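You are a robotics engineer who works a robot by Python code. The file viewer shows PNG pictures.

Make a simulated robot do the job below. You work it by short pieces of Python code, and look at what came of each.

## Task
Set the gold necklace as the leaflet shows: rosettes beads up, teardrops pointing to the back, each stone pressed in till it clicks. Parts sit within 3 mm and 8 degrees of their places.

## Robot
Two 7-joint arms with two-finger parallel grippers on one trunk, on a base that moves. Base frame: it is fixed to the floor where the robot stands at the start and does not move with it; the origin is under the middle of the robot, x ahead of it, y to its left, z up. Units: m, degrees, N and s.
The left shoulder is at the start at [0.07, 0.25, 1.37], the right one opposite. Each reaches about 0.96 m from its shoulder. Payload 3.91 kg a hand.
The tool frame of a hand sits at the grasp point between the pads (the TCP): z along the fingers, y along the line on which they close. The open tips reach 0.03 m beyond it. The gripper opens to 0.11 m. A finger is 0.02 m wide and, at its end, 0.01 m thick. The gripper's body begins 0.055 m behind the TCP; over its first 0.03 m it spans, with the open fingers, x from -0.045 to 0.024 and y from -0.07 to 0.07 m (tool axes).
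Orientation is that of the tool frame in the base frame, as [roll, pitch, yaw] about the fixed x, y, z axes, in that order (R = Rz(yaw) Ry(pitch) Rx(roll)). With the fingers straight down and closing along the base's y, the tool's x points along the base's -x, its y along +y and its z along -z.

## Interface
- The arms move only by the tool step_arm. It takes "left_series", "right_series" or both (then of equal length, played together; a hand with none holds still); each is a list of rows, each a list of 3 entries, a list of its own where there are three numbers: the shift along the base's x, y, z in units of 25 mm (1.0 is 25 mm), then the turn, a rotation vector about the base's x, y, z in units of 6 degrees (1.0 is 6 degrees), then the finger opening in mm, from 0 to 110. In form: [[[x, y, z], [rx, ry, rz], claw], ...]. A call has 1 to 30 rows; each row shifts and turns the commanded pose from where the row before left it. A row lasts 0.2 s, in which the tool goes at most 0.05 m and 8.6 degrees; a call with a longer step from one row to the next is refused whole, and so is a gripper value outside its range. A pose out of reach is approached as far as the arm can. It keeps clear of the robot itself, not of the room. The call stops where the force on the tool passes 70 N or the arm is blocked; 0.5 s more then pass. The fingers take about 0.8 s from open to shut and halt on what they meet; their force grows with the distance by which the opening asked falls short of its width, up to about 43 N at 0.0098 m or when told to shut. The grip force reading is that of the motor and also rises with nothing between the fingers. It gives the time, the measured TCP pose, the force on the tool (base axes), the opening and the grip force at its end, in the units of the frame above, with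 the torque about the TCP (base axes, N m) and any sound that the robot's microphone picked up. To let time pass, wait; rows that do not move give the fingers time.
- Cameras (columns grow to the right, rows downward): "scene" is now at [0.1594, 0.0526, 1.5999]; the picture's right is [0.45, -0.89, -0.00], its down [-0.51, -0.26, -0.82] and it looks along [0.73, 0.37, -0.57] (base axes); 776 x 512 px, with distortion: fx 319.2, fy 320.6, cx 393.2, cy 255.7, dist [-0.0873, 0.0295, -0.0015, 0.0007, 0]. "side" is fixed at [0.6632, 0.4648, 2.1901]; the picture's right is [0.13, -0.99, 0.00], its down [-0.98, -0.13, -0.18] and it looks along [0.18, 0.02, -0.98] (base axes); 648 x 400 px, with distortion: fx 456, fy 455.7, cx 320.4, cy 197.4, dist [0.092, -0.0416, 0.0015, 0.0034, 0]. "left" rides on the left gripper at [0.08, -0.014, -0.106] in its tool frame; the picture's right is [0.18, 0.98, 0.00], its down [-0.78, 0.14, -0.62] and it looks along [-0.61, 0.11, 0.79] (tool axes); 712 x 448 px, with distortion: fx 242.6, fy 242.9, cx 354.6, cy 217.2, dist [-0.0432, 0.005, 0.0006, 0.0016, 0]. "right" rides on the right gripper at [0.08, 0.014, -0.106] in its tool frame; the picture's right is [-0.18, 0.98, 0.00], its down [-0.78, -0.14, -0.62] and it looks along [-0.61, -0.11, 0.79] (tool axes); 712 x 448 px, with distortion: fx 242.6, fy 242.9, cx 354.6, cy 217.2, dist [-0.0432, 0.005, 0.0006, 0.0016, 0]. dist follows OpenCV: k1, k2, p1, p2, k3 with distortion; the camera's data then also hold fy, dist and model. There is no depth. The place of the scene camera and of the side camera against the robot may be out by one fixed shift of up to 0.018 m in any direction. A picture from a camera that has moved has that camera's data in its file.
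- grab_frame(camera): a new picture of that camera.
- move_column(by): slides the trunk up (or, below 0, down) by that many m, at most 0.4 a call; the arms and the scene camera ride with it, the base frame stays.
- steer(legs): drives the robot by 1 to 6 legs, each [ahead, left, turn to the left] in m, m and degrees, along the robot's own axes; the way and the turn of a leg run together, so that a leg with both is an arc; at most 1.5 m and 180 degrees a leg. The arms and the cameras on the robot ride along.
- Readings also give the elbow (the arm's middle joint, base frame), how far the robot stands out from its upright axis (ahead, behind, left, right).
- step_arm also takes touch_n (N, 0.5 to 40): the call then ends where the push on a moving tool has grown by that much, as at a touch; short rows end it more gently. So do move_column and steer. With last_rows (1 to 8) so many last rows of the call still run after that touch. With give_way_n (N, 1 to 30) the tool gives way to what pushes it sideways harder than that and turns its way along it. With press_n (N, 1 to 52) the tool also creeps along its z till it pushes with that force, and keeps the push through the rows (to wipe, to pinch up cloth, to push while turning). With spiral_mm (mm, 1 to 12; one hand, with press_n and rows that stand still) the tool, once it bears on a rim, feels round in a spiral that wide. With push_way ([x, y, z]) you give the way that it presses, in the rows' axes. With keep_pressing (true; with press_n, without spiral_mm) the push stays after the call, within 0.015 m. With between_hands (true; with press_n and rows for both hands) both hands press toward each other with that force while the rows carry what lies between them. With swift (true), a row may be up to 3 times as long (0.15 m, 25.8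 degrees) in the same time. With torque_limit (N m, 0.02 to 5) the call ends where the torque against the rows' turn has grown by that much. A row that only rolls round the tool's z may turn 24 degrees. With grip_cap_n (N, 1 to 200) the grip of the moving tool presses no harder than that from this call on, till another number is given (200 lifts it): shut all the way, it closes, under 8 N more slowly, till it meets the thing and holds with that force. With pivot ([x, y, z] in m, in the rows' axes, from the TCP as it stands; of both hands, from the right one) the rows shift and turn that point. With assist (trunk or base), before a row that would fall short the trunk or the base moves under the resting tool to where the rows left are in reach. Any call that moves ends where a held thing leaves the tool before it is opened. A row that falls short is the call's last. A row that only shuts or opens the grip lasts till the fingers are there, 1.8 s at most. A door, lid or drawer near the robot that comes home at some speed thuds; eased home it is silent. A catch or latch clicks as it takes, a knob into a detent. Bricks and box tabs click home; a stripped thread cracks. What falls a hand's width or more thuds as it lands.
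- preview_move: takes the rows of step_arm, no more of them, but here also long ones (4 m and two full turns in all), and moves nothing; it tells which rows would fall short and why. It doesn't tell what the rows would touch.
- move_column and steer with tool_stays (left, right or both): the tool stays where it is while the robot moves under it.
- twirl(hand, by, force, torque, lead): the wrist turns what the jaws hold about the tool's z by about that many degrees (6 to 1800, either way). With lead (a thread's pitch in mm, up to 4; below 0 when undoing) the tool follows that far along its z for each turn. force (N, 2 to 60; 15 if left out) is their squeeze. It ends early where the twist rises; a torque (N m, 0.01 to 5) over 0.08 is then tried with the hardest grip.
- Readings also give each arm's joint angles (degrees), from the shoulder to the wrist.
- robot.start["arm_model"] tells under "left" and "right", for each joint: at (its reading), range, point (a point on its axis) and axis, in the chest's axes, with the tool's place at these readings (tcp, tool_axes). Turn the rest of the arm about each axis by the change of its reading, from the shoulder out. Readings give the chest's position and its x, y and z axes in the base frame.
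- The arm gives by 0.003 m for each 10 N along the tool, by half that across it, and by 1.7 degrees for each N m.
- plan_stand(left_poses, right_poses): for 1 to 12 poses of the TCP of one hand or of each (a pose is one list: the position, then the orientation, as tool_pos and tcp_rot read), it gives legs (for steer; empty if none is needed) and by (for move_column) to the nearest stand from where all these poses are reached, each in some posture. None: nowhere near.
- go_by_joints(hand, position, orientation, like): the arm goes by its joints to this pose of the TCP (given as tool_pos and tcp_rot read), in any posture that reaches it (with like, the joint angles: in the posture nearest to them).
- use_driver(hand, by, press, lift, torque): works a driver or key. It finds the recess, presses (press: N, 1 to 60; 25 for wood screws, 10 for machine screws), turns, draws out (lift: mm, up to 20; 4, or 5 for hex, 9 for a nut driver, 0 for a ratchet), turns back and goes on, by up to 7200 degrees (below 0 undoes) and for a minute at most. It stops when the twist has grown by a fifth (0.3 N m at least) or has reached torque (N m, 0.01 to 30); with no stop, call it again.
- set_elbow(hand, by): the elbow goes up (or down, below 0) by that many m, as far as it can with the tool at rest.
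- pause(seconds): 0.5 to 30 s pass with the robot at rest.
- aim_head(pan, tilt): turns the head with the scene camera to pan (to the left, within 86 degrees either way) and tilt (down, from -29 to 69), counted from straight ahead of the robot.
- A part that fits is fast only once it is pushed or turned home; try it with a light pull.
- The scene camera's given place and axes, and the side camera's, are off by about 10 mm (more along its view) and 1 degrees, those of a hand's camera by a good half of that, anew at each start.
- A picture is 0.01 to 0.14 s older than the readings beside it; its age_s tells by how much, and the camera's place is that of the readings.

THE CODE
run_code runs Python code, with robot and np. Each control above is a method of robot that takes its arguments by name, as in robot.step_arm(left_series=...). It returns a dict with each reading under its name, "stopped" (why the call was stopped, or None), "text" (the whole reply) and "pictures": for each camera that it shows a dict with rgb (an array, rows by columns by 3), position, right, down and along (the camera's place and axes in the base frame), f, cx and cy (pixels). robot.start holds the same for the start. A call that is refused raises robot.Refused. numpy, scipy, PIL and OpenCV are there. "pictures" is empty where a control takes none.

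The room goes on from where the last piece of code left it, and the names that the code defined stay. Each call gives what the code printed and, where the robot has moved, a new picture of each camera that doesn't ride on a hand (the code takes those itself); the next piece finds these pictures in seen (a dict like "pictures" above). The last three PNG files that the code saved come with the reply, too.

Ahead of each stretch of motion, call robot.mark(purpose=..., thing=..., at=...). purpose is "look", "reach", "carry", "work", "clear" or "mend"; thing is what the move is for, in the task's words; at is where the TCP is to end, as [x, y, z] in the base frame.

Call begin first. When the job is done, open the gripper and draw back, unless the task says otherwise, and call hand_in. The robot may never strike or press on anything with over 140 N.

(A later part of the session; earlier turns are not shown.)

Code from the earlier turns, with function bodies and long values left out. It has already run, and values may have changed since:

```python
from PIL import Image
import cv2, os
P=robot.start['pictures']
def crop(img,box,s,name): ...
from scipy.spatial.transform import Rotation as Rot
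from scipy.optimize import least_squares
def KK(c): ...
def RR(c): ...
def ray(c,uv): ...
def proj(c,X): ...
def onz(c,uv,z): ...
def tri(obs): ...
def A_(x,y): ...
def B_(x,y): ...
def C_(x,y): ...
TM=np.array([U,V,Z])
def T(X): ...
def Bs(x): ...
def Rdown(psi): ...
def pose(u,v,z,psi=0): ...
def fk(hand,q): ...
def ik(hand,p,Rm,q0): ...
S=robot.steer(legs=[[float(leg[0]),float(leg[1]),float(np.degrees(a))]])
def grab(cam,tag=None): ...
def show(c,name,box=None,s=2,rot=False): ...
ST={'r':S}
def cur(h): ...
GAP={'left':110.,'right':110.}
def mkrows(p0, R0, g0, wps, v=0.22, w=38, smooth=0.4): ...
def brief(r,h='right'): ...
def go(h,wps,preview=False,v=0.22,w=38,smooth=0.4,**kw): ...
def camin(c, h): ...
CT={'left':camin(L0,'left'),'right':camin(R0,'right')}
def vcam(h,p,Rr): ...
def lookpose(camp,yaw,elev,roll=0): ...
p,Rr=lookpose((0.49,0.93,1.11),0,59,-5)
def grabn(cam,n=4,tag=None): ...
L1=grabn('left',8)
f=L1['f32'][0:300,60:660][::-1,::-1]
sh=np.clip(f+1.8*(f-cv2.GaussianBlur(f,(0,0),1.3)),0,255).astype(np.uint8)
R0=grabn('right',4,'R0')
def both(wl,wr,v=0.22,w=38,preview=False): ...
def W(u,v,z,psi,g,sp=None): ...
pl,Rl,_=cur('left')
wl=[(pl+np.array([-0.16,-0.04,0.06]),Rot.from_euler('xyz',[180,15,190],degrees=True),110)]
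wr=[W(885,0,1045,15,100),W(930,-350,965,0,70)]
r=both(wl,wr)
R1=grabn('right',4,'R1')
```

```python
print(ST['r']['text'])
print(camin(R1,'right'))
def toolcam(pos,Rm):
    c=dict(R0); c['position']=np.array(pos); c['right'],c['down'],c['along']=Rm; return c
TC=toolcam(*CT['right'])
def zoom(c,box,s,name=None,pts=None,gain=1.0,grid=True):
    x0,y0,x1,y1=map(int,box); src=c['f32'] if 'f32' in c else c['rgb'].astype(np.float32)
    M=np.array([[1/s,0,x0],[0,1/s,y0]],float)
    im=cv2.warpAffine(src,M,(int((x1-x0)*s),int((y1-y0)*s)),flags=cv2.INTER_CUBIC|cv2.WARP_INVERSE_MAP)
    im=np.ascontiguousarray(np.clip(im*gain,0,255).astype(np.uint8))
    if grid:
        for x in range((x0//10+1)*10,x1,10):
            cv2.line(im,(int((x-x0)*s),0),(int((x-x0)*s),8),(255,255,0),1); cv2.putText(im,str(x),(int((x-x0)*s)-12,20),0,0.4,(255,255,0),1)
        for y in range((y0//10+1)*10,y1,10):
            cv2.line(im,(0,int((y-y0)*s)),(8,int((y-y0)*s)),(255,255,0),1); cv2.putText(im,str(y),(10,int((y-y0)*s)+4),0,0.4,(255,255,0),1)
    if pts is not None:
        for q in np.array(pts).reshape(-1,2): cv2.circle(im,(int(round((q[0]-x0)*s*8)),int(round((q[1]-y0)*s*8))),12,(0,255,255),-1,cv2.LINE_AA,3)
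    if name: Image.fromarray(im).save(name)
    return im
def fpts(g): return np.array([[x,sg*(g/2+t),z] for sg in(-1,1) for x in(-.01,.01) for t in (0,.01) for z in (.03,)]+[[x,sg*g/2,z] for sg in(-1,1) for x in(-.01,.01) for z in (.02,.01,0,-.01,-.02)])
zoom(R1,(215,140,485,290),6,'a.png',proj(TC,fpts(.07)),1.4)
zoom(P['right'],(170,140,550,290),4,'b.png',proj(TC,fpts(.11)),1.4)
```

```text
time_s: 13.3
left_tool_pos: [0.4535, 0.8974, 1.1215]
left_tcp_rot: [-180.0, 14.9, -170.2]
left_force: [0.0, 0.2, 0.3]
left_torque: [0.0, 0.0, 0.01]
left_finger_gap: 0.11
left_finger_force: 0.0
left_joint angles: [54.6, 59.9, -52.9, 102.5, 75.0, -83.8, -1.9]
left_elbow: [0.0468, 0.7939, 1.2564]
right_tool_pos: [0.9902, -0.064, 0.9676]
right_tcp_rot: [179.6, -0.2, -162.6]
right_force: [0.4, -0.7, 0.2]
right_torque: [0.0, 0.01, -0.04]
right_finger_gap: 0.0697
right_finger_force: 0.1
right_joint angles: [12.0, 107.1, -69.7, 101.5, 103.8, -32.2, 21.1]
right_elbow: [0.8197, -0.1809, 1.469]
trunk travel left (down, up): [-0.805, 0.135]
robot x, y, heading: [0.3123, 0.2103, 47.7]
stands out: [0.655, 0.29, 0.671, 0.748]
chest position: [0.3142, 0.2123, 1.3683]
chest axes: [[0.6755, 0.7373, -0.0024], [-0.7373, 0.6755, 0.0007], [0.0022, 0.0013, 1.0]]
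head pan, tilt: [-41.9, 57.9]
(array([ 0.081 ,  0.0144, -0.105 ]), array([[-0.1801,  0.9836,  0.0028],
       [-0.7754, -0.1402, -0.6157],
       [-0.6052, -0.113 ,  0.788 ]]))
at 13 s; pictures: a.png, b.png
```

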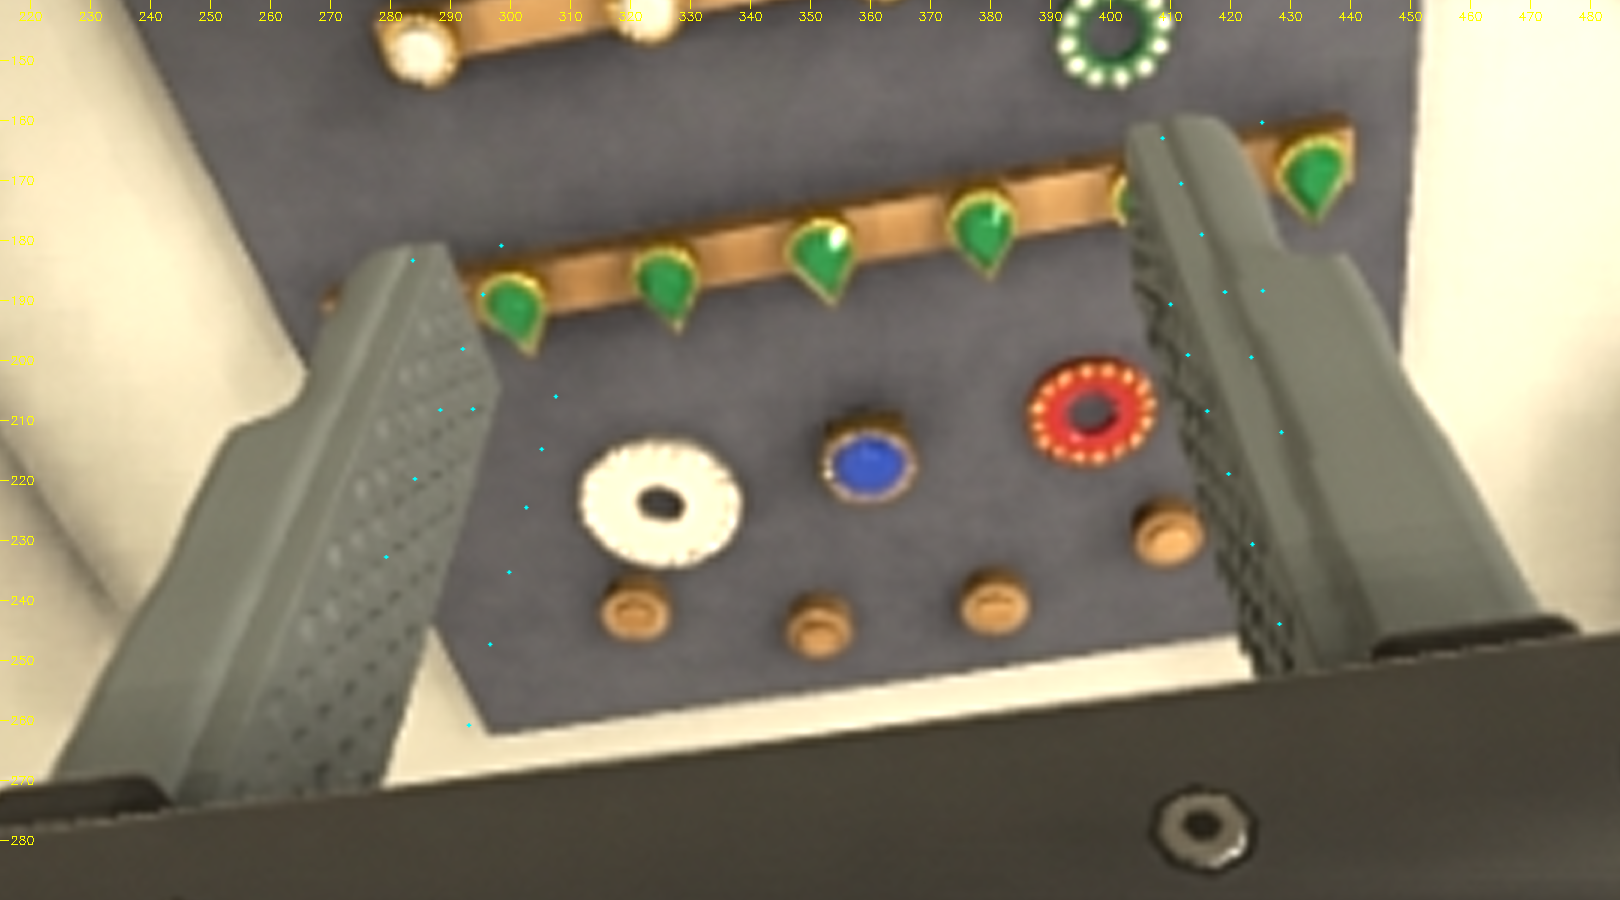

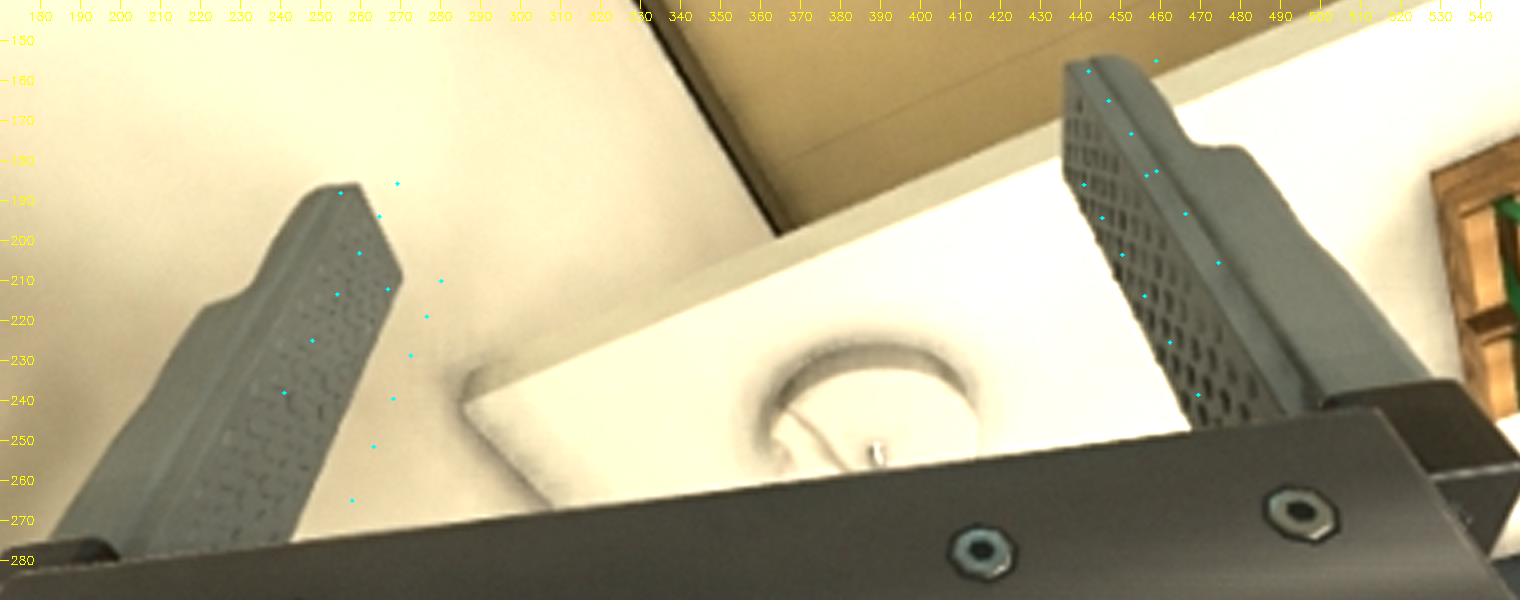

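```python
def stamp(c,r=None):
    r=r or ST['r']; c['tp']=np.array(r['right_tool_pos']); c['tr']=Rot.from_euler('xyz',r['right_tcp_rot'],degrees=True); c['q']=np.array(r['right_joint angles']); c['gap']=r['right_finger_gap']; c['rd']={k:v for k,v in r.items() if k not in('pictures',)}; return c
stamp(R1); stamp(R0,S); RS=stamp(dict(P['right']),robot.start)
for c in (RS,R0,R1):
    M=c['tr'].as_matrix(); print(M.T@(c['position']-c['tp']), np.degrees(Rot.from_matrix((RR(c)@M).T@CT['right'][1]).as_rotvec()))
    a,b,_=fk('right',c['q']); Ch=np.array(c['rd']['chest axes']).T; pf=Ch@a+c['rd']['chest position']; Mf=Ch@b
    print('   fk',pf-c['tp'],Mf.T@(c['position']-pf), np.degrees(Rot.from_matrix((RR(c)@Mf).T@CT['right'][1]).as_rotvec()))
tipobs=[(.0697,[(289.3,180.3),(298.3,204.5),(403.0,160.3),(403.7,186.5)]),(.1102,[(259.8,185.7),(270.6,209.3),(436.0,155.6),(435.6,183.0)])]
Rnom=np.array([[-0.18,0.98,0],[-0.78,-0.14,-0.62],[-0.61,-0.11,0.79]]); Rnom=Rot.concatenate([Rot.from_matrix(RR(c)@c['tr'].as_matrix()) for c in (RS,R0,R1)]).mean().as_matrix(); pnom=np.array([0.08,0.014,-0.106])
def TCam(x): return toolcam(pnom+x[:3]/1000,Rnom@Rot.from_rotvec(np.radians(x[3:6])).as_matrix())
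def res(x):
    o=[x[:3]/4,x[3:6]/0.5,[x[6]/1.5,x[7]/1.0]]
    for g,ob in tipobs:
        X=[[sx*(0.01+x[7]/1000),sy*(g/2+x[6]/1000),0.03] for sy in(-1,1) for sx in (1,-1)]
        o.append((proj(TCam(x),X)-ob).ravel()/0.4)
    return np.concatenate(o)
s=least_squares(res,np.zeros(8)); print(s.x,res(s.x)[8:]*.4); HE=s.x
def fixcam(c,he=None):
    he=HE if he is None else he
    M=RR(c).T@Rnom; d=dict(c); d['position']=c['position']+M@he[:3]/1000
    d['right'],d['down'],d['along']=Rnom@Rot.from_rotvec(np.radians(he[3:6])).as_matrix()@M.T; return d
c=fixcam(R1)
for z in (0.81,0.82): print(T(onz(c,[(325.2,223.8),(397,208.8),(400.5,146),(359.8,217.3),(321,242.3),(296.5,262.5)],z))*1000)
```

```text
[ 0.0798  0.014  -0.1064] [-0.115  -0.1729  0.2702]
   fk [-0.0037 -0.0001  0.0019] [ 0.0757  0.0138 -0.1048] [-0.1653  0.0885  0.0884]
[ 0.079   0.0141 -0.1064] [0.0211 0.0159 0.019 ]
   fk [-0.0023 -0.0041  0.0019] [ 0.0743  0.0153 -0.1046] [-0.027   0.1115  0.1126]
[ 0.081   0.0144 -0.105 ] [ 0.1617 -0.1329  0.2039]
   fk [-0.0029 -0.0045 -0.001 ] [ 0.0767  0.0177 -0.1062] [0.1865 0.0031 0.0773]
[-2.7094  3.2232 -1.0158  0.7098  0.0325  0.0082  1.3139 -0.4785] [-0.2065  0.0807  0.1749 -0.111  -0.5005  0.5289  0.5912  0.8702 -0.1739 -0.0699  0.1991 -0.3854  0.0925 -0.3666 -0.0957 -0.5644]
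[[1055.9425 -406.5607  810.    ]
 [1048.4481 -305.5491  810.    ]
 [ 961.6172 -295.7131  810.    ]
 [1053.5057 -357.0236  810.    ]
 [1089.3257 -421.4255  810.    ]
 [1125.1906 -471.4956  810.    ]]
[[1048.1688 -403.7805  820.    ]
 [1040.9581 -306.5949  820.    ]
 [ 957.4161 -297.1314  820.    ]
 [1045.8243 -356.1197  820.    ]
 [1080.2875 -418.0824  820.    ]
 [1114.794  -466.256   820.    ]]
at 13 s; pictures: none, as the robot has not moved
```

```python
wp=[W(1046,-404,892,0,46)]
robot.mark(purpose="reach",thing="white rosette",at=list(Bs([1.048,-.404,.85])))
go('right',wp,preview=True)
r=go('right',wp,v=0.15)
print(r['right_joint angles'],T(r['right_elbow']),r['chest position'])
def snap(tag=None,n=4):
    c=stamp(grabn('right',n,tag)); M=c['tr'].as_matrix()
    Mc=RR(c).T@Rnom; pc=c['position']-Mc@pnom
    print('cam-derived tcp',(T(pc)*1000).round(1),'rot err',np.degrees((Rot.from_matrix(Mc)*Rdown(0).inv()).as_rotvec()@TM.T).round(2),'| read',(T(c['tp'])*1000).round(1),np.degrees((c['tr']*Rdown(0).inv()).as_rotvec()@TM.T).round(2))
    return c
R2=snap('R2'); zoom(R2,(200,20,540,280),4.5,'a.png')
```

```text
6 every row is in reach
t 15.4 stop None uvz [1046.7 -405.6  890.6] rot [-179.7, 0.2, -163.7] F [-0.3, -0.2, 0.2] gap 0.0461 gf 0.2
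   >> right joints allow a turn about the tool's z of: [160.0, -170.0]
[16.5, 86.2, -62.2, 66.9, 107.3, -46.6, 3.9] [ 0.7668 -0.3988  1.3292] [0.3151, 0.2133, 1.369]
cam-derived tcp [1046.4 -403.8  888.9] rot err [-0.36 -0.36 -0.52] | read [1046.7 -405.6  890.6] [-0.3  -0.2  -0.62]
at 15 s; pictures: scene, side, a.png
```

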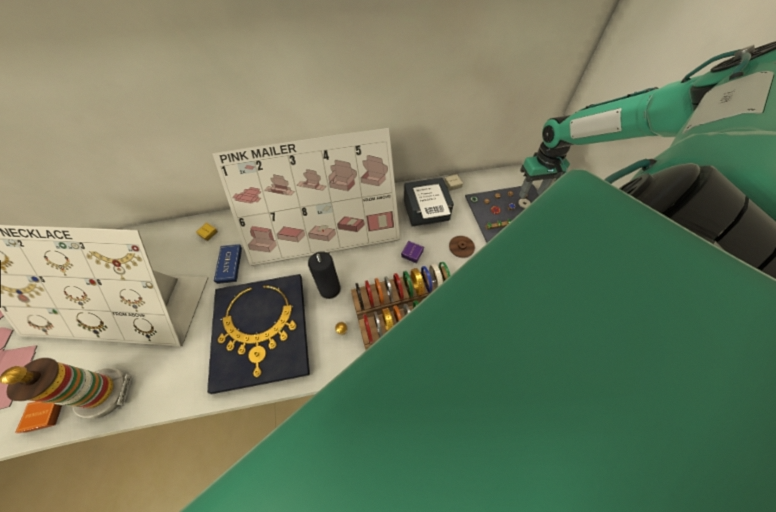

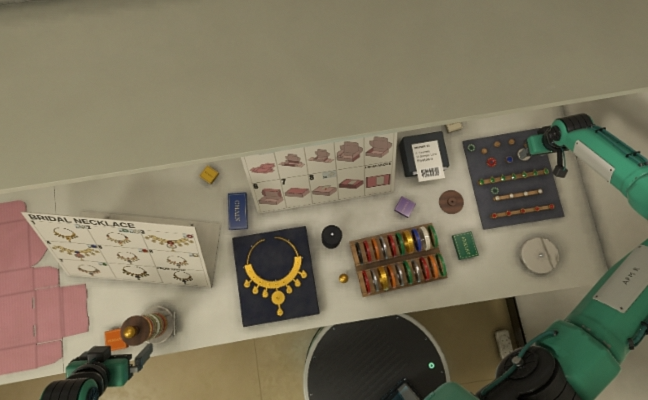

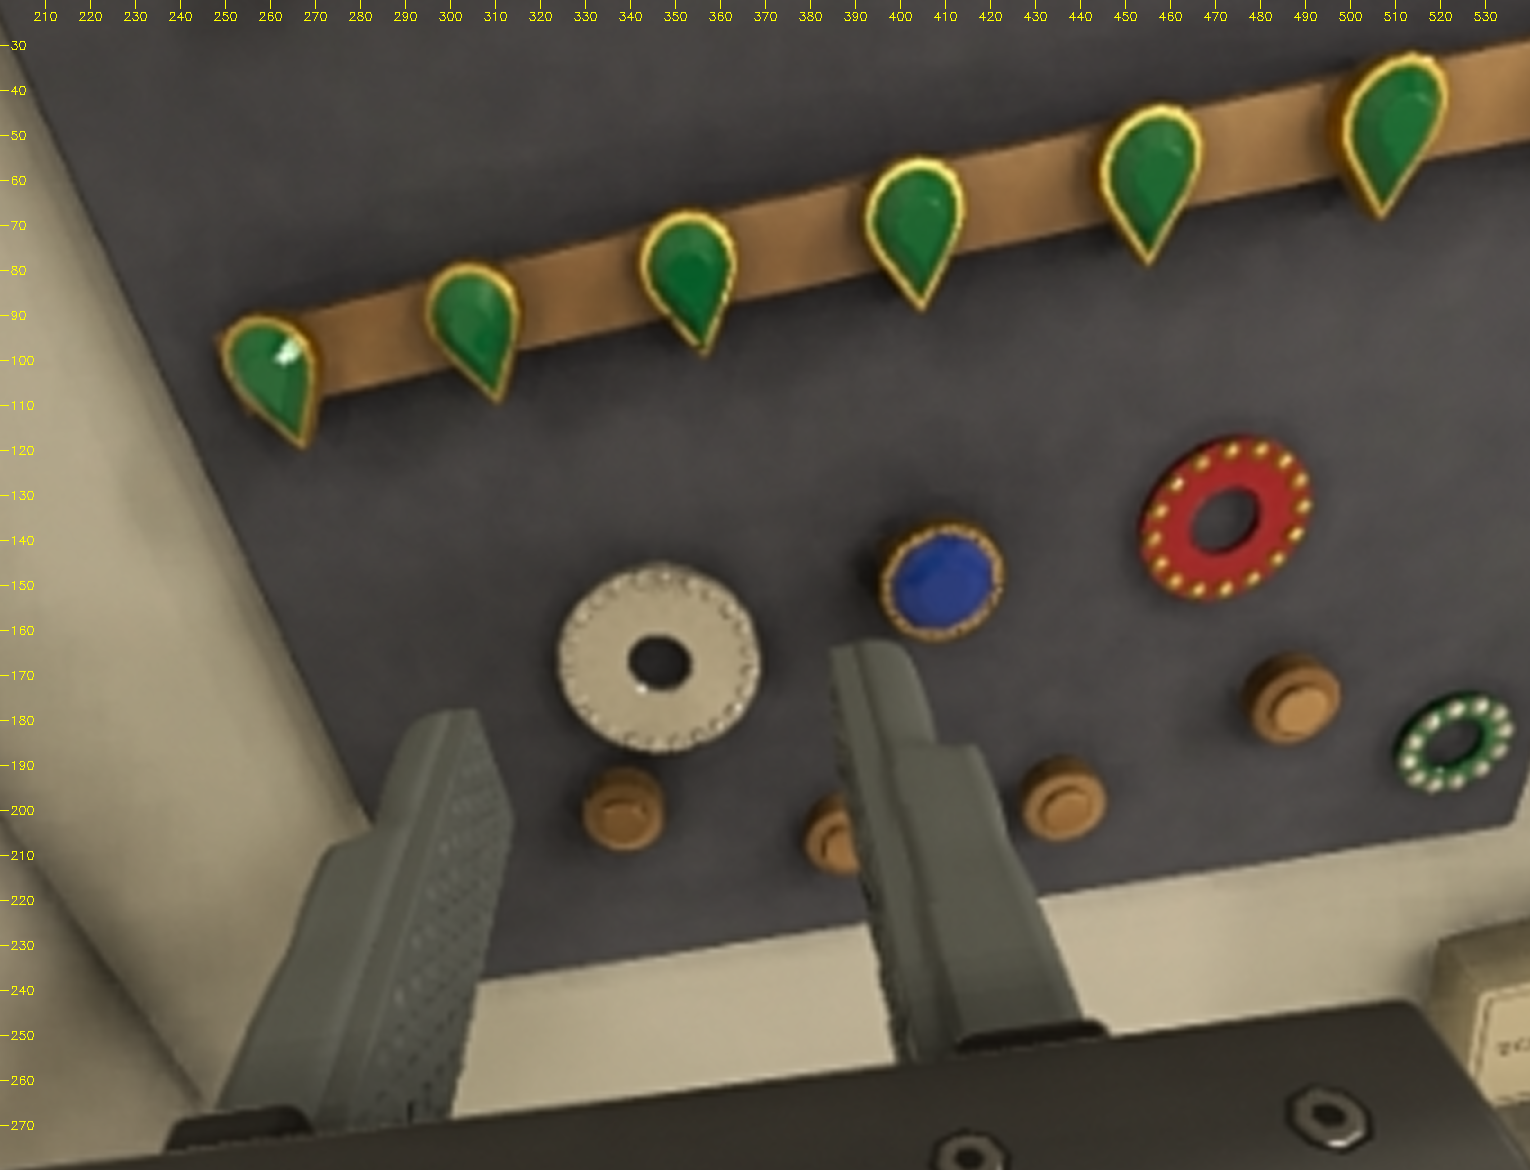

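```python
def ortho(c,ctr,z,half=(20,20),res=0.1):
    # bench mm; image up = +u, image right = -v
    nu=int(2*half[0]/res); nv=int(2*half[1]/res)
    uu=ctr[0]+half[0]-(np.arange(nu)+.5)*res; vv=ctr[1]+half[1]-(np.arange(nv)+.5)*res
    G=np.stack(np.meshgrid(uu,vv,indexing='ij')+[np.full((nu,nv),z)] if isinstance(np.meshgrid(uu,vv),list) else list(np.meshgrid(uu,vv,indexing='ij'))+[np.full((nu,nv),z)],-1)
    q=proj(c,Bs(G.reshape(-1,3)/1000)).reshape(nu,nv,2).astype(np.float32)
    src=c['f32'] if 'f32' in c else c['rgb'].astype(np.float32)
    return cv2.remap(src,q[...,0],q[...,1],cv2.INTER_CUBIC)
def u8(a,g=1.): return np.ascontiguousarray(np.clip(a*g,0,255).astype(np.uint8))
def samp(c,q):
    src=c['f32'] if 'f32' in c else c['rgb'].astype(np.float32)
    return cv2.remap(src,q[...,0].astype(np.float32),q[...,1].astype(np.float32),cv2.INTER_CUBIC)
def PB(c,X): return proj(c,Bs(np.array(X,float).reshape(-1,3)/1000))
def OZ(c,uv,z): return T(onz(c,uv,z/1000))*1000
def TRI(obs):
    X,e=tri(obs); return (T(X)*1000).round(2),np.array(e).ravel()
c1,c2=fixcam(R1),fixcam(R2)
ft={'whitehole':((325.2,223.8),(346.5,167.3)),'redhole':((397,208.8),(472.2,135.4)),'blue':((359.8,217.5),(409.5,149.3)),'st4':((320.8,242.8),(338.6,202.2)),'st2':((380.8,241.6),(436.5,199.6)),'st1':((410,229.8),(488.5,177.5)),
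'tip6':((303.3,199.0),(310.2,109.3)),'tip5':((328,195),(356.3,98.7)),'tip4':((353.6,190.7),(404.6,88.8)),'tip3':((380,186.3),(455,78.8))}
for k,(a,b) in ft.items(): print(k,*TRI([(c1,a),(c2,b)]))
a=ortho(c1,(1000,-350),815,(140,130),0.3); b=ortho(c2,(1000,-350),815,(140,130),0.3)
Image.fromarray(u8(np.hstack([a,b]),1.3)).save('a.png')
```

```text
whitehole [1063.72 -409.38  799.97] [-0. -0.  0.  0.]
redhole [1051.96 -304.88  805.78] [ 0.2  0.2 -0.3 -0.3]
blue [1050.4  -356.39  814.89] [ 0.2  0.2 -0.4 -0.3]
st4 [1096.94 -424.33  802.72] [ 0.1  0.  -0.1 -0. ]
st2 [1107.48 -333.08  807.85] [ 0.3  0.4 -0.5 -0.6]
st1 [1090.76 -288.91  809.64] [ 0.4  0.6 -0.7 -0.9]
tip6 [1007.41 -423.07  814.84] [-0.3 -0.   0.5  0.1]
tip5 [1006.46 -390.07  816.39] [-0.1 -0.   0.1  0. ]
tip4 [1006.31 -357.3   816.28] [ 0.1  0.  -0.2 -0.1]
tip3 [1006.02 -324.29  816.47] [ 0.2  0.1 -0.4 -0.3]
at 15 s; pictures: a.png
```

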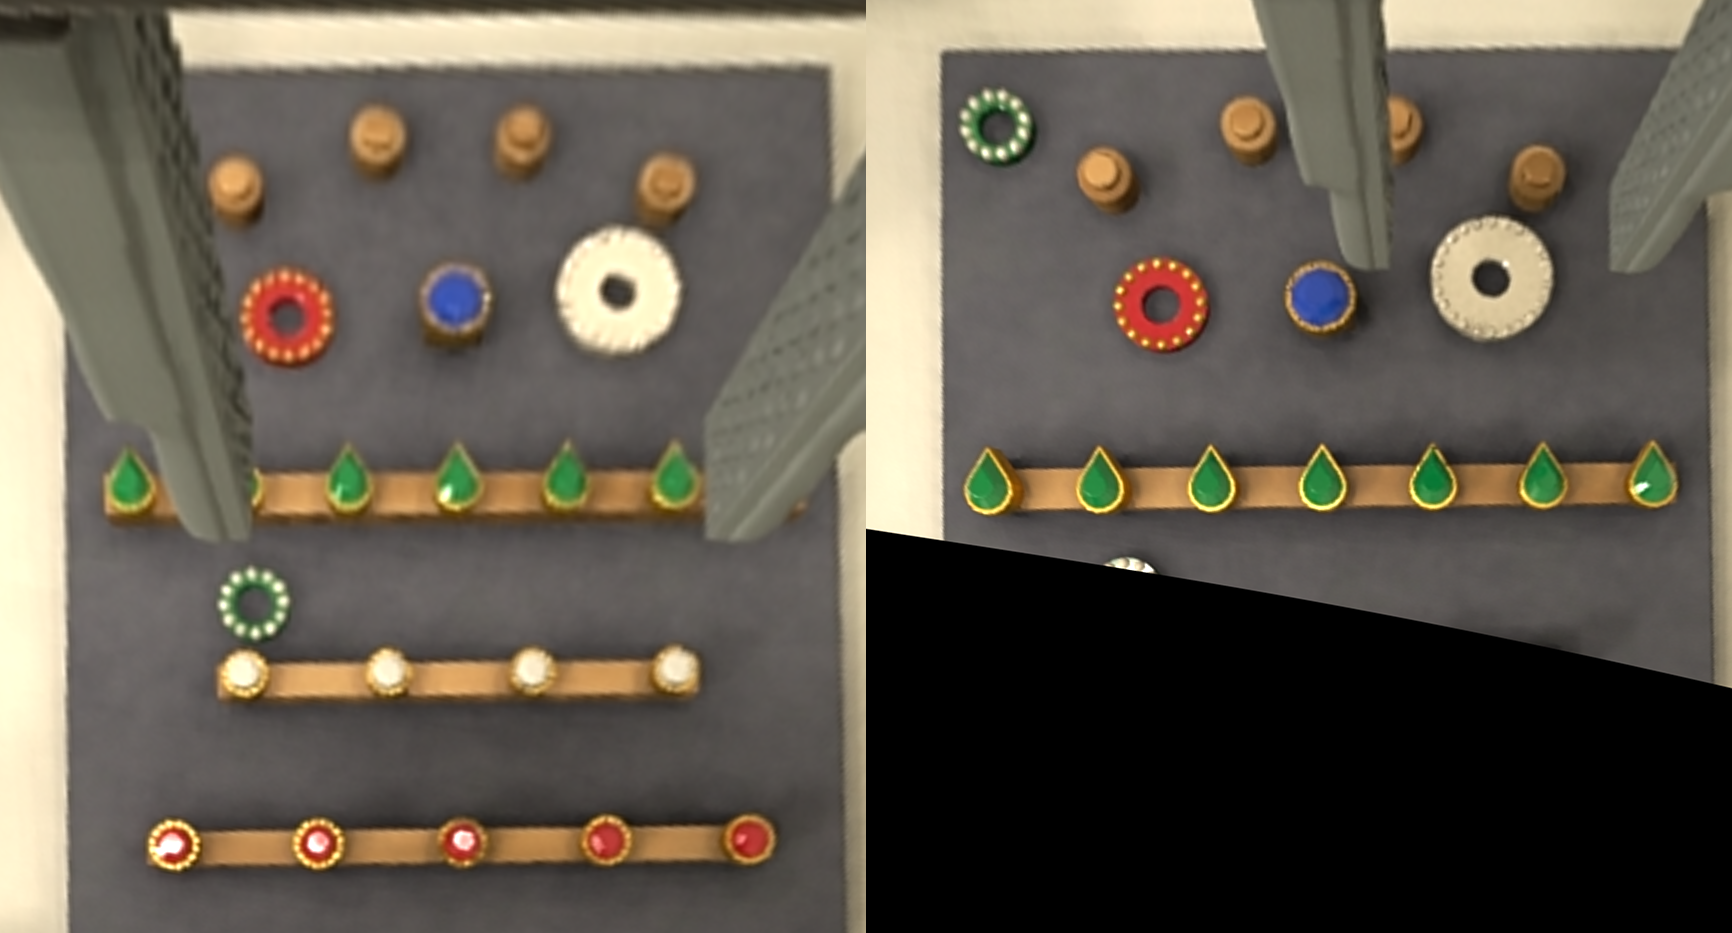

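```python
from scipy.ndimage import map_coordinates, gaussian_filter
from scipy.optimize import minimize
CH={'lum':lambda a:a.mean(-1),'G':lambda a:a[...,1],'R':lambda a:a[...,0],'gold':lambda a:np.minimum(a[...,0],a[...,1]*1.25)-a[...,2],'RG':lambda a:np.minimum(a[...,0],a[...,1])}
class Patch:
    def __init__(s,c,ctr,z,half,ch,res=0.15,sig=0.0):
        s.c=c; s.ctr=np.array(ctr[:2],float); s.z=z; s.res=res; s.half=int(half/res)*res+1e-9
        s.rgb=ortho(c,s.ctr,z,(s.half,s.half),res); s.a=CH[ch](s.rgb)
        if sig: s.a=gaussian_filter(s.a,sig/res)
    def ij(s,P): return (s.ctr+s.half-P)/s.res-.5
    def at(s,P): return map_coordinates(s.a,s.ij(P).T,order=1,mode='nearest')
    def pic(s,P=None,g=1.3,size=260):
        k=size/s.rgb.shape[0]; im=u8(cv2.resize(s.rgb,(size,size),interpolation=cv2.INTER_CUBIC),g)
        if P is not None:
            for i,j in (s.ij(P)+.5)*k-.5: cv2.circle(im,(int(round(j*8)),int(round(i*8))),7,(0,255,255),-1,cv2.LINE_AA,3)
        return im
def circ(n,a0=0): a=a0+np.arange(n)*2*np.pi/n; return np.c_[np.cos(a),np.sin(a)]
def gridopt(f,x0,rng,step=0.4):
    g=np.arange(-rng,rng+1e-6,step); best=min(((f(np.r_[x0[0]+a,x0[1]+b,x0[2:]]),a,b) for a in g for b in g))
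    x=np.r_[x0[0]+best[1],x0[1]+best[2],x0[2:]]
    s=minimize(f,x,method='Nelder-Mead',options=dict(initial_simplex=np.vstack([x,x+0.25*np.eye(len(x))]),xatol=0.01,fatol=0.01)); return s.x,-s.fun
def fit_beads(c,p,r,n,ch='G',rng=3):
    pa=Patch(c,p,p[2],r+rng+3,ch,sig=0.3); D=circ(72)
    x,sc_=gridopt(lambda x:-np.mean(np.sqrt(pa.at(x[:2]+x[2]*D).clip(0))),np.r_[p[:2],r],rng)
    ph=max(np.linspace(0,2*np.pi/n,12,endpoint=False),key=lambda a:pa.at(x[:2]+x[2]*circ(n,a)).mean())
    f=lambda y:-np.mean(pa.at(y[:2]+y[2]*circ(n,y[3]/r))-pa.at(y[:2]+y[2]*circ(n,y[3]/r+np.pi/n))*0.5)
    y,sc_=gridopt(f,np.r_[x,ph*r],0.8)
    return dict(p=np.r_[y[:2],p[2]],r=y[2],s=sc_,im=pa.pic(y[:2]+y[2]*circ(n,y[3]/r)))
def fit_edge(c,p,r,ch,pol,rng=3,d=0.5,sel=None,fixr=False):
    pa=Patch(c,p,p[2],r+rng+3,ch); D=circ(72)
    if sel is not None: D=D[sel(D)]
    def f(x):
        rr=r if fixr else x[2]
        e=pol*(pa.at(x[:2]+(rr-d)*D)-pa.at(x[:2]+(rr+d)*D)); return -np.mean(np.sign(e)*np.sqrt(np.abs(e)+4)-2*np.sign(e))*10
    x,sc_=gridopt(f,np.r_[p[:2]] if fixr else np.r_[p[:2],r],rng); rr=r if fixr else x[2]
    return dict(p=np.r_[x[:2],p[2]],r=rr,s=sc_,im=pa.pic(x[:2]+rr*D[::3]))
def fit_ridge(c,p,r,ch,rng=3,d=1.2,sel=None,fixr=False):
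    pa=Patch(c,p,p[2],r+rng+3,ch); D=circ(72)
    if sel is not None: D=D[sel(D)]
    def f(x):
        rr=r if fixr else x[2]
        e=pa.at(x[:2]+rr*D)-0.5*(pa.at(x[:2]+(rr-d)*D)+pa.at(x[:2]+(rr+d)*D)); return -np.mean(np.sign(e)*np.sqrt(np.abs(e)+4)-2*np.sign(e))*10
    x,sc_=gridopt(f,np.r_[p[:2]] if fixr else np.r_[p[:2],r],rng); rr=r if fixr else x[2]
    return dict(p=np.r_[x[:2],p[2]],r=rr,s=sc_,im=pa.pic(x[:2]+rr*D[::3]))
def drop(r,L,n=40):
    a0=np.arccos(r/L); a=np.linspace(a0,2*np.pi-a0,n); N=np.c_[np.cos(a),np.sin(a)]; Pp=r*N
    t=np.linspace(0.1,0.8,8)[:,None]; tip=np.array([L,0])
    return np.vstack([Pp,Pp[0]+(tip-Pp[0])*t,Pp[-1]+(tip-Pp[-1])*t]),np.vstack([N,np.tile(N[0],(8,1)),np.tile(N[-1],(8,1))])
def fit_drop(c,p,r=6.0,L=12.5,rng=3,free=False,yaw0=0):
    pa=Patch(c,p,p[2],L+rng+2,'R')
    def shape(x):
        Pp,N=drop(*(x[3:5] if free else (r,L))); a=x[2]/10; M=np.array([[np.cos(a),np.sin(a)],[-np.sin(a),np.cos(a)]]); return x[:2]+Pp@M,N@M
    def f(x):
        Pp,N=shape(x); e=pa.at(Pp)-0.5*(pa.at(Pp-1.1*N)+pa.at(Pp+1.1*N)); return -np.mean(np.sign(e)*np.sqrt(np.abs(e)+4)-2*np.sign(e))*10
    y0=np.radians(yaw0)*10
    x,sc_=gridopt(f,np.r_[p[:2],y0,r,L] if free else np.r_[p[:2],y0],rng)
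    return dict(p=np.r_[x[:2],p[2]],yaw=np.degrees(x[2]/10),r=x[3:] if free else r,s=sc_,im=pa.pic(shape(x)[0][::2]))
def sheet(ims,name,cols=6,labels=None):
    ims=[i.copy() for i in ims]
    if labels:
        for i,l in zip(ims,labels): cv2.putText(i,l,(3,14),0,0.5,(255,255,255),1)
    while len(ims)%cols and len(ims)>cols: ims.append(np.zeros_like(ims[0]))
    Image.fromarray(np.vstack([np.hstack(ims[i:i+cols]) for i in range(0,len(ims),cols)])).save(name)
def O2(x,y,which):
    x=x-866*which; return np.array([1140-y*.3,-220-x*.3,815.])
def reZ(c,p,z): return OZ(c,PB(c,p),z)[0]
init={0:dict(W=(619,291),Rr=(287,317),g2=(254,604),B=(457,298),t1=(129,484),t3=(349,483),t4=(458,483),t5=(566,482),t6=(674,481),p1=(245,672),p2=(388,671),p3=(532,669),p4=(676,667),r1=(174,845),r2=(319,843),r3=(463,842),r4=(607,840),r5=(749,838)),
1:dict(W=(1491,278),Rr=(1161,304),g1=(996,126),B=(1320,297),t1=(988,491),t2=(1101,490),t3=(1212,488),t4=(1323,487),t5=(1433,485),t6=(1543,484),t7=(1653,482))}
def fitmat(c,k,p,rng=2):
    if k=='W': return fit_edge(c,p,19.3,'lum',1,rng)
    if k=='Rr': return fit_beads(c,p,12.8,16,'G',rng)
    if k[0]=='g': return fit_beads(c,p,9.7,12,'R',rng)
    if k=='B': return fit_ridge(c,p,9.6,'R',rng)
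    if k[0]=='t': return fit_drop(c,p,rng=rng,free=FREE)
    if k[0]=='p': return fit_ridge(c,p,5.8,'gold',rng)
    if k[0]=='r': return fit_ridge(c,p,6.5,'G',rng)
FREE=True
ims=[];lab=[];OBS={}
for w,(c,raw) in enumerate([(c1,R1),(c2,R2)]):
    for k,xy in init[w].items():
        z=805 if k in('W','Rr','g1','g2') else 815
        o=fitmat(c,k,reZ(c,O2(*xy,w),z)); OBS[(raw['tag'],k)]=PB(c,o['p'])[0]; ims.append(o['im']); lab.append(k); print(w,k,o['p'].round(2),np.round(o['r'],2),round(o['s'],1),round(o.get('yaw',0),1))
sheet(ims,'a.png',6,lab)
```

```text
0 W [1060.71 -408.3   805.  ] 18.9 49.1 0
0 Rr [1052.74 -304.94  805.  ] 12.69 83.4 0
0 g2 [ 963.2  -294.55  805.  ] 9.38 145.1 0
0 B [1050.37 -356.82  815.  ] 9.32 28.5 0
0 t1 [ 993.9  -259.09  815.  ] [ 6.53 11.89] 34.1 1.6
0 t3 [ 994.36 -324.64  815.  ] [ 6.45 12.29] 29.8 -0.6
0 t4 [ 994.44 -357.43  815.  ] [ 6.52 12.2 ] 27.7 1.9
0 t5 [ 994.75 -390.03  815.  ] [ 6.42 12.46] 26.2 -4.1
0 t6 [ 994.59 -422.66  815.  ] [ 6.34 12.43] 28.7 1.9
0 p1 [ 937.8  -293.41  815.  ] 6.1 27.5 0
0 p2 [ 938.26 -336.59  815.  ] 5.97 23.8 0
0 p3 [ 938.52 -379.82  815.  ] 5.9 21.4 0
0 p4 [ 938.99 -422.8   815.  ] 5.95 20.6 0
0 r1 [ 886.37 -272.09  815.  ] 6.53 75.6 0
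0 r2 [ 886.8  -315.55  815.  ] 6.45 71.1 0
0 r3 [ 887.2  -358.75  815.  ] 6.41 37.3 0
0 r4 [ 887.78 -402.    815.  ] 6.47 52.1 0
0 r5 [ 888.21 -445.01  815.  ] 6.47 49.3 0
1 W [1061.62 -408.92  805.  ] 19.19 59.2 0
1 Rr [1053.22 -303.5   805.  ] 12.94 139.8 0
1 g1 [1110.13 -251.29  805.  ] 9.44 148.1 0
1 B [1050.87 -356.28  815.  ] 9.59 57.6 0
1 t1 [ 992.95 -256.63  815.  ] [ 6.57 12.58] 83.6 0.5
1 t2 [ 993.34 -290.17  815.  ] [ 6.54 12.48] 87.4 0.4
1 t3 [ 993.66 -323.6   815.  ] [ 6.51 12.51] 93.0 0.9
1 t4 [ 994.06 -356.95  815.  ] [ 6.51 12.36] 94.6 0.3
1 t5 [ 994.37 -390.14  815.  ] [ 6.48 12.28] 86.5 0.2
1 t6 [ 994.65 -423.31  815.  ] [ 6.51 12.6 ] 66.7 0.9
1 t7 [ 994.96 -456.22  815.  ] [ 6.54 12.73] 58.8 0.4
at 15 s; pictures: a.png
```

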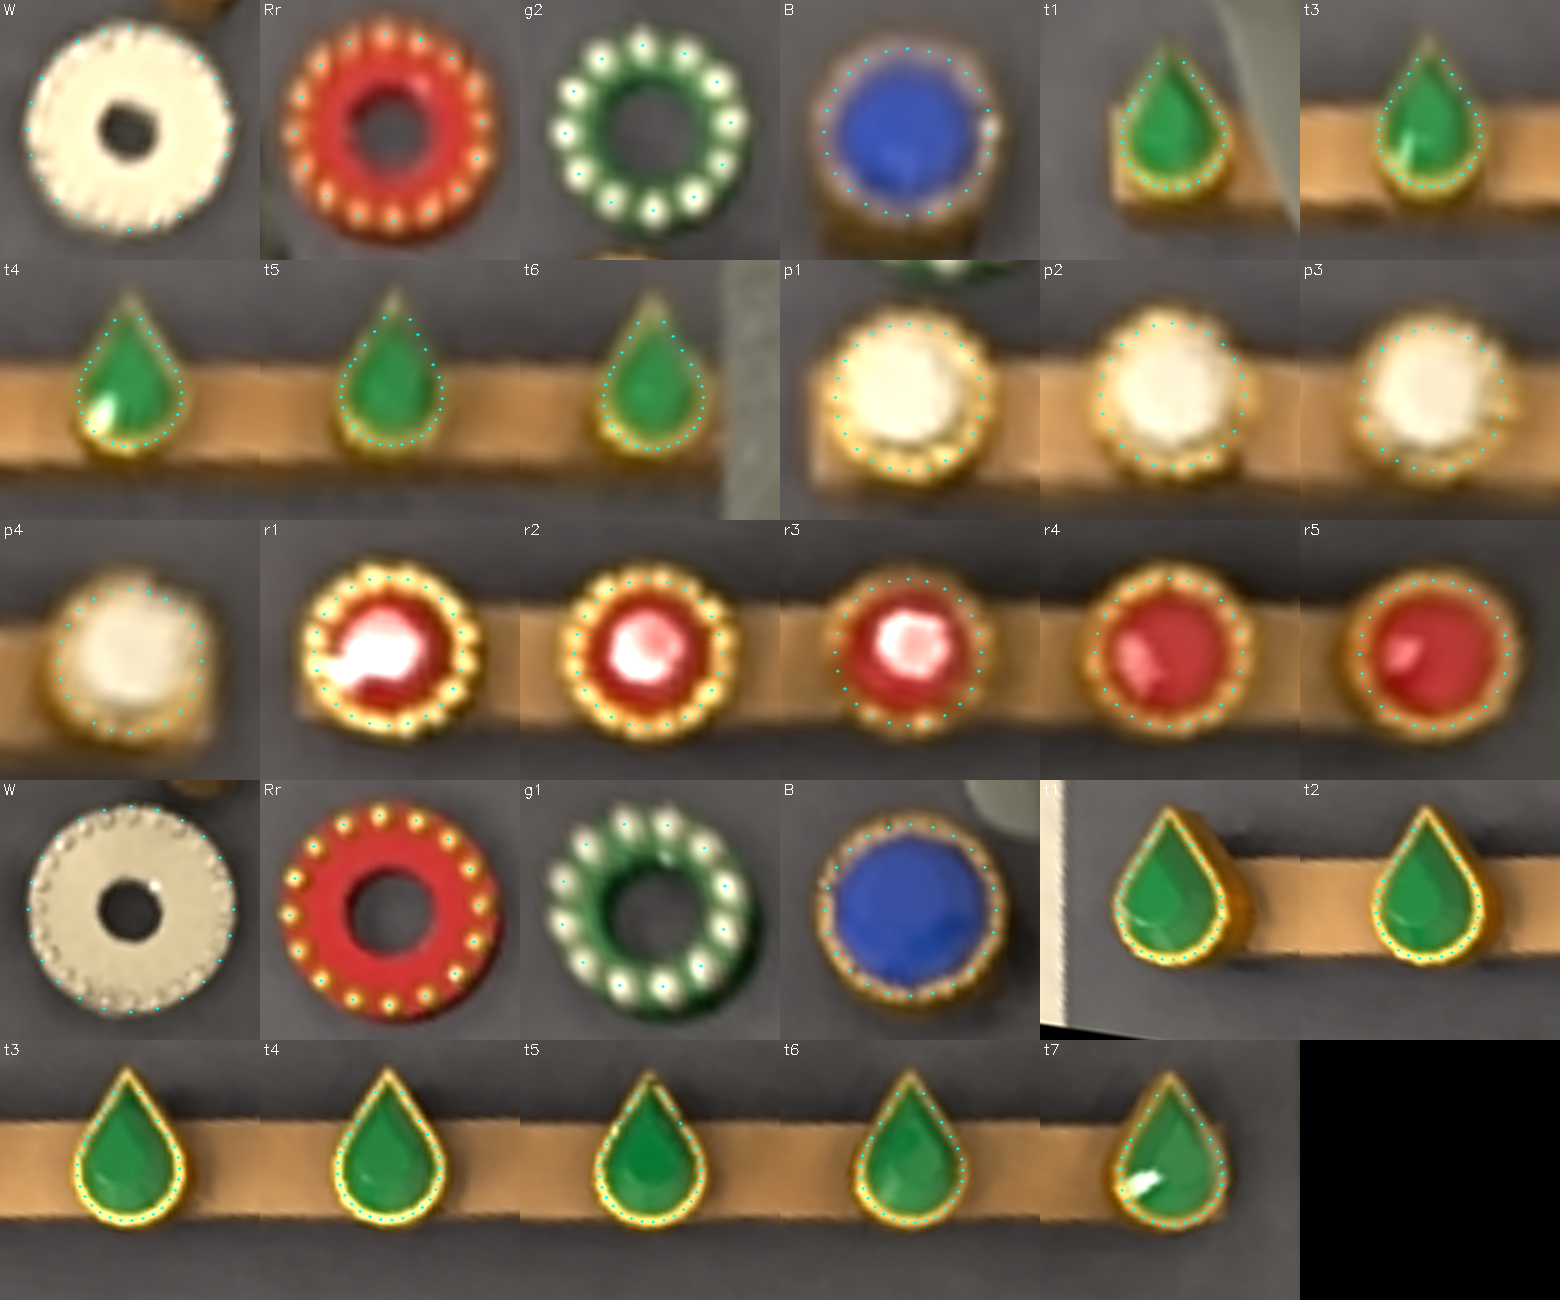

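```python
VIEWS={'R1':R1,'R2':R2}
tipobs.append((.0461,[(305.6,177.6),(314.3,202.3),(384.6,164.2),None]))
def nompose(c):
    Mc=RR(c).T@Rnom; pc=c['position']-Mc@pnom
    return (pc+c['tp'])/2, Rot.concatenate([Rot.from_matrix(Mc),c['tr']]).mean()
def camfrom(c,p,Rr,he):
    M=Rr.as_matrix(); d={k:c[k] for k in ('f','fy','cx','cy','dist','rgb','f32') if k in c}
    d['position']=p+M@(pnom+he[:3]/1000); d['right'],d['down'],d['along']=Rnom@Rot.from_rotvec(np.radians(he[3:6])).as_matrix()@M.T
    d['tp']=p; d['tr']=Rr; return d
def viewcam(c,dx,he):
    p,Rr=nompose(c); return camfrom(c,p+Bs(dx[:3])/1000,Rot.from_rotvec(np.radians(Bs(dx[3:6])))*Rr,he)
def zgrp(k):
    if k[0] in 'tprg' and k[1:].isdigit(): return k[0]
    if k[0] in 'bd' and k[1:].isdigit(): return k[0]
    return k
PTS={}
for w,c in enumerate([c1,c2]):
    for k in init[w]: PTS[k]=OZ(c,OBS[(['R1','R2'][w],k)],808 if k in('W','Rr','g1','g2') else 820)[0]
DX={}
EXTRA=[]
def BA(verbose=True,sp=1.0,sr=0.15,so=0.25):
    global HE
    vs=list(VIEWS); ks=sorted({k for (_,k) in OBS}); gs=sorted({zgrp(k) for k in ks})
    x0=np.r_[HE,np.concatenate([DX.get(v,np.zeros(6)) for v in vs]),np.concatenate([PTS[k][:2] for k in ks]),[np.mean([PTS[k][2] for k in ks if zgrp(k)==g]) for g in gs]]
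    nh=len(HE); nv=len(vs); ki={k:i for i,k in enumerate(ks)}; gi=np.array([gs.index(zgrp(k)) for k in ks])
    vo={v:([ki[k] for (a,k) in OBS if a==v],np.array([o for (a,k),o in OBS.items() if a==v])) for v in vs}
    NP={v:nompose(VIEWS[v]) for v in vs}
    def un(x): return x[:nh],x[nh:nh+6*nv].reshape(-1,6),np.c_[x[nh+6*nv:nh+6*nv+2*len(ks)].reshape(-1,2),x[nh+6*nv+2*len(ks):][gi]]
    def f(x,sep=False):
        he,dx,X=un(x); o=[he[:3]/4,he[3:6]/0.5,[he[6]/1.5,he[7]/1.0],(dx[:,:3]/sp).ravel(),(dx[:,3:]/sr).ravel()]
        tc=TCam(he)
        for g,ob in tipobs:
            Xf=[[sx*(0.01+he[7]/1000),sy*(g/2+he[6]/1000),0.03] for sy in(-1,1) for sx in (1,-1)]; q=proj(tc,Xf)
            o+= [(q[i]-ob[i])/0.5 for i in range(4) if ob[i] is not None]
        ev={}
        for i,v in enumerate(vs):
            p,Rr=NP[v]; c=camfrom(VIEWS[v],p+Bs(dx[i,:3])/1000,Rot.from_rotvec(np.radians(Bs(dx[i,3:6])))*Rr,he)
            e=(PB(c,X[vo[v][0]])-vo[v][1]); ev[v]=e; e=e.ravel()/so; o.append(np.sign(e)*np.sqrt(2*(np.sqrt(1+e*e/2)-1)*2))
        D={k:X[i] for k,i in ki.items()}
        for fn in EXTRA: o.append(np.atleast_1d(fn(D,dict(zip(vs,dx)),he)))
        o.append((x[nh+6*nv+2*len(ks):]-x0[nh+6*nv+2*len(ks):])/50)
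        return ev if sep else np.concatenate(o)
    s=least_squares(f,x0,max_nfev=30); he,dx,X=un(s.x); HE=he
    for v,d in zip(vs,dx): DX[v]=d
    for k in ks: PTS[k]=X[ki[k]]
    sg=np.sqrt(np.diag(np.linalg.inv(s.jac.T@s.jac)))
    if verbose:
        print('HE',he.round(2),'+-',sg[:nh].round(2)); ev=f(s.x,True)
        for v in vs: print(v,DX[v].round(2),'rms',np.sqrt((ev[v]**2).mean()).round(2),'n',len(ev[v]))
        print({g:(round(z,1),round(e,1)) for g,z,e in zip(gs,s.x[-len(gs):].tolist(),sg[-len(gs):].tolist())})
    return f(s.x,True)
EXTRA.append(lambda D,dx,he:[(D['W'][2]-D['Rr'][2]+2)/1.5,(D['g1'][2]-D['Rr'][2])/1.0,(D['t1'][2]-D['p1'][2])/2,(D['t1'][2]-D['r1'][2])/2])
BA()
for k in ('W','Rr','B','g1','g2','t1','t7'): print(k,PTS[k].round(1))
def VC(v): return viewcam(VIEWS[v],DX[v],HE)
print(T(VC('R2')['tp'])*1000)
```

```text
HE [-0.78  4.82 -2.57  0.31  0.34 -0.18  2.17 -0.29] +- [1.07 0.83 1.13 0.25 0.37 0.17 0.31 0.14]
R1 [ 0.18 -0.35  0.51 -0.03 -0.01  0.  ] rms 0.04 n 18
R2 [-0.18  0.35 -0.52 -0.03 -0.02 -0.02] rms 0.03 n 11
{'B': (822.6, 2.9), 'Rr': (812.7, 2.8), 'W': (811.2, 3.1), 'g': (812.7, 3.0), 'p': (822.4, 3.2), 'r': (822.4, 3.2), 't': (822.4, 2.5)}
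W [1058.7 -409.   811.2]
Rr [1049.8 -306.5  812.7]
B [1047.4 -357.6  822.6]
g1 [1105.1 -256.3  812.7]
g2 [ 961.4 -296.1  812.7]
t1 [ 991.6 -261.3  822.4]
t7 [ 992.8 -454.5  822.4]
[1046.3606 -404.3686  889.2276]
at 15 s; pictures: none, as the robot has not moved
```

```python
def mv(frm,wps,v=0.22,w=38,smooth=0.4,preview=False,extra=None,**kw):
    rows=mkrows(frm[0],frm[1],GAP['right'],wps,v,w,smooth)+(extra or [])
    if preview:
        print(len(rows),robot.preview_move(right_series=rows[:30])['text']); return rows
    for i in range(0,len(rows),30):
        r=robot.step_arm(right_series=rows[i:i+30],**kw); ST['r']=r; GAP['right']=rows[i:i+30][-1][2]
        if r['stopped']: break
    brief(r); return r
def brief(r,h='right'):
    print('t',r['time_s'],'stop',r['stopped'],'uvz',(T(r[h+'_tool_pos'])*1000).round(1),'F',T(r[h+'_force']).round(1),'Tq',T(r[h+'_torque']).round(2),'gap',r[h+'_finger_gap'],'gf',r[h+'_finger_force'],'elbow',T(r[h+'_elbow']).round(2))
    std=('time_s','left_','right_','trunk travel','robot x','stands out','chest ','head pan','left joints allow','right joints allow')
    for l in r['text'].split('\n'):
        if l.strip() and not l.startswith(std): print('   >>',l)
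def est(v): c=VC(v); return c['tp'],c['tr']
r=mv(est('R2'),[W(1058.7,-409,870,0,46),W(1058.7,-409,853,0,46)],v=0.06)
R3=snap('R3'); VIEWS['R3']=R3; DX['R3']=np.zeros(6); zoom(R3,(200,0,600,280),4,'a.png',PB(VC('R3'),[PTS[k] for k in ('W','Rr','B','g1','t3','t4','t5','t6','t7')]))
```

```text
t 17.0 stop None uvz [1059.  -411.1  853.2] F [-0.5  0.4  0.4] Tq [-0.03  0.03 -0.01] gap 0.0461 gf 0.0 elbow [ 0.78 -0.39  1.29]
cam-derived tcp [1059.3 -410.1  853.5] rot err [-0.15  0.4   0.01] | read [1059.  -411.1  853.2] [-0.2   0.4  -0.12]
at 17 s; pictures: scene, side, a.png
```

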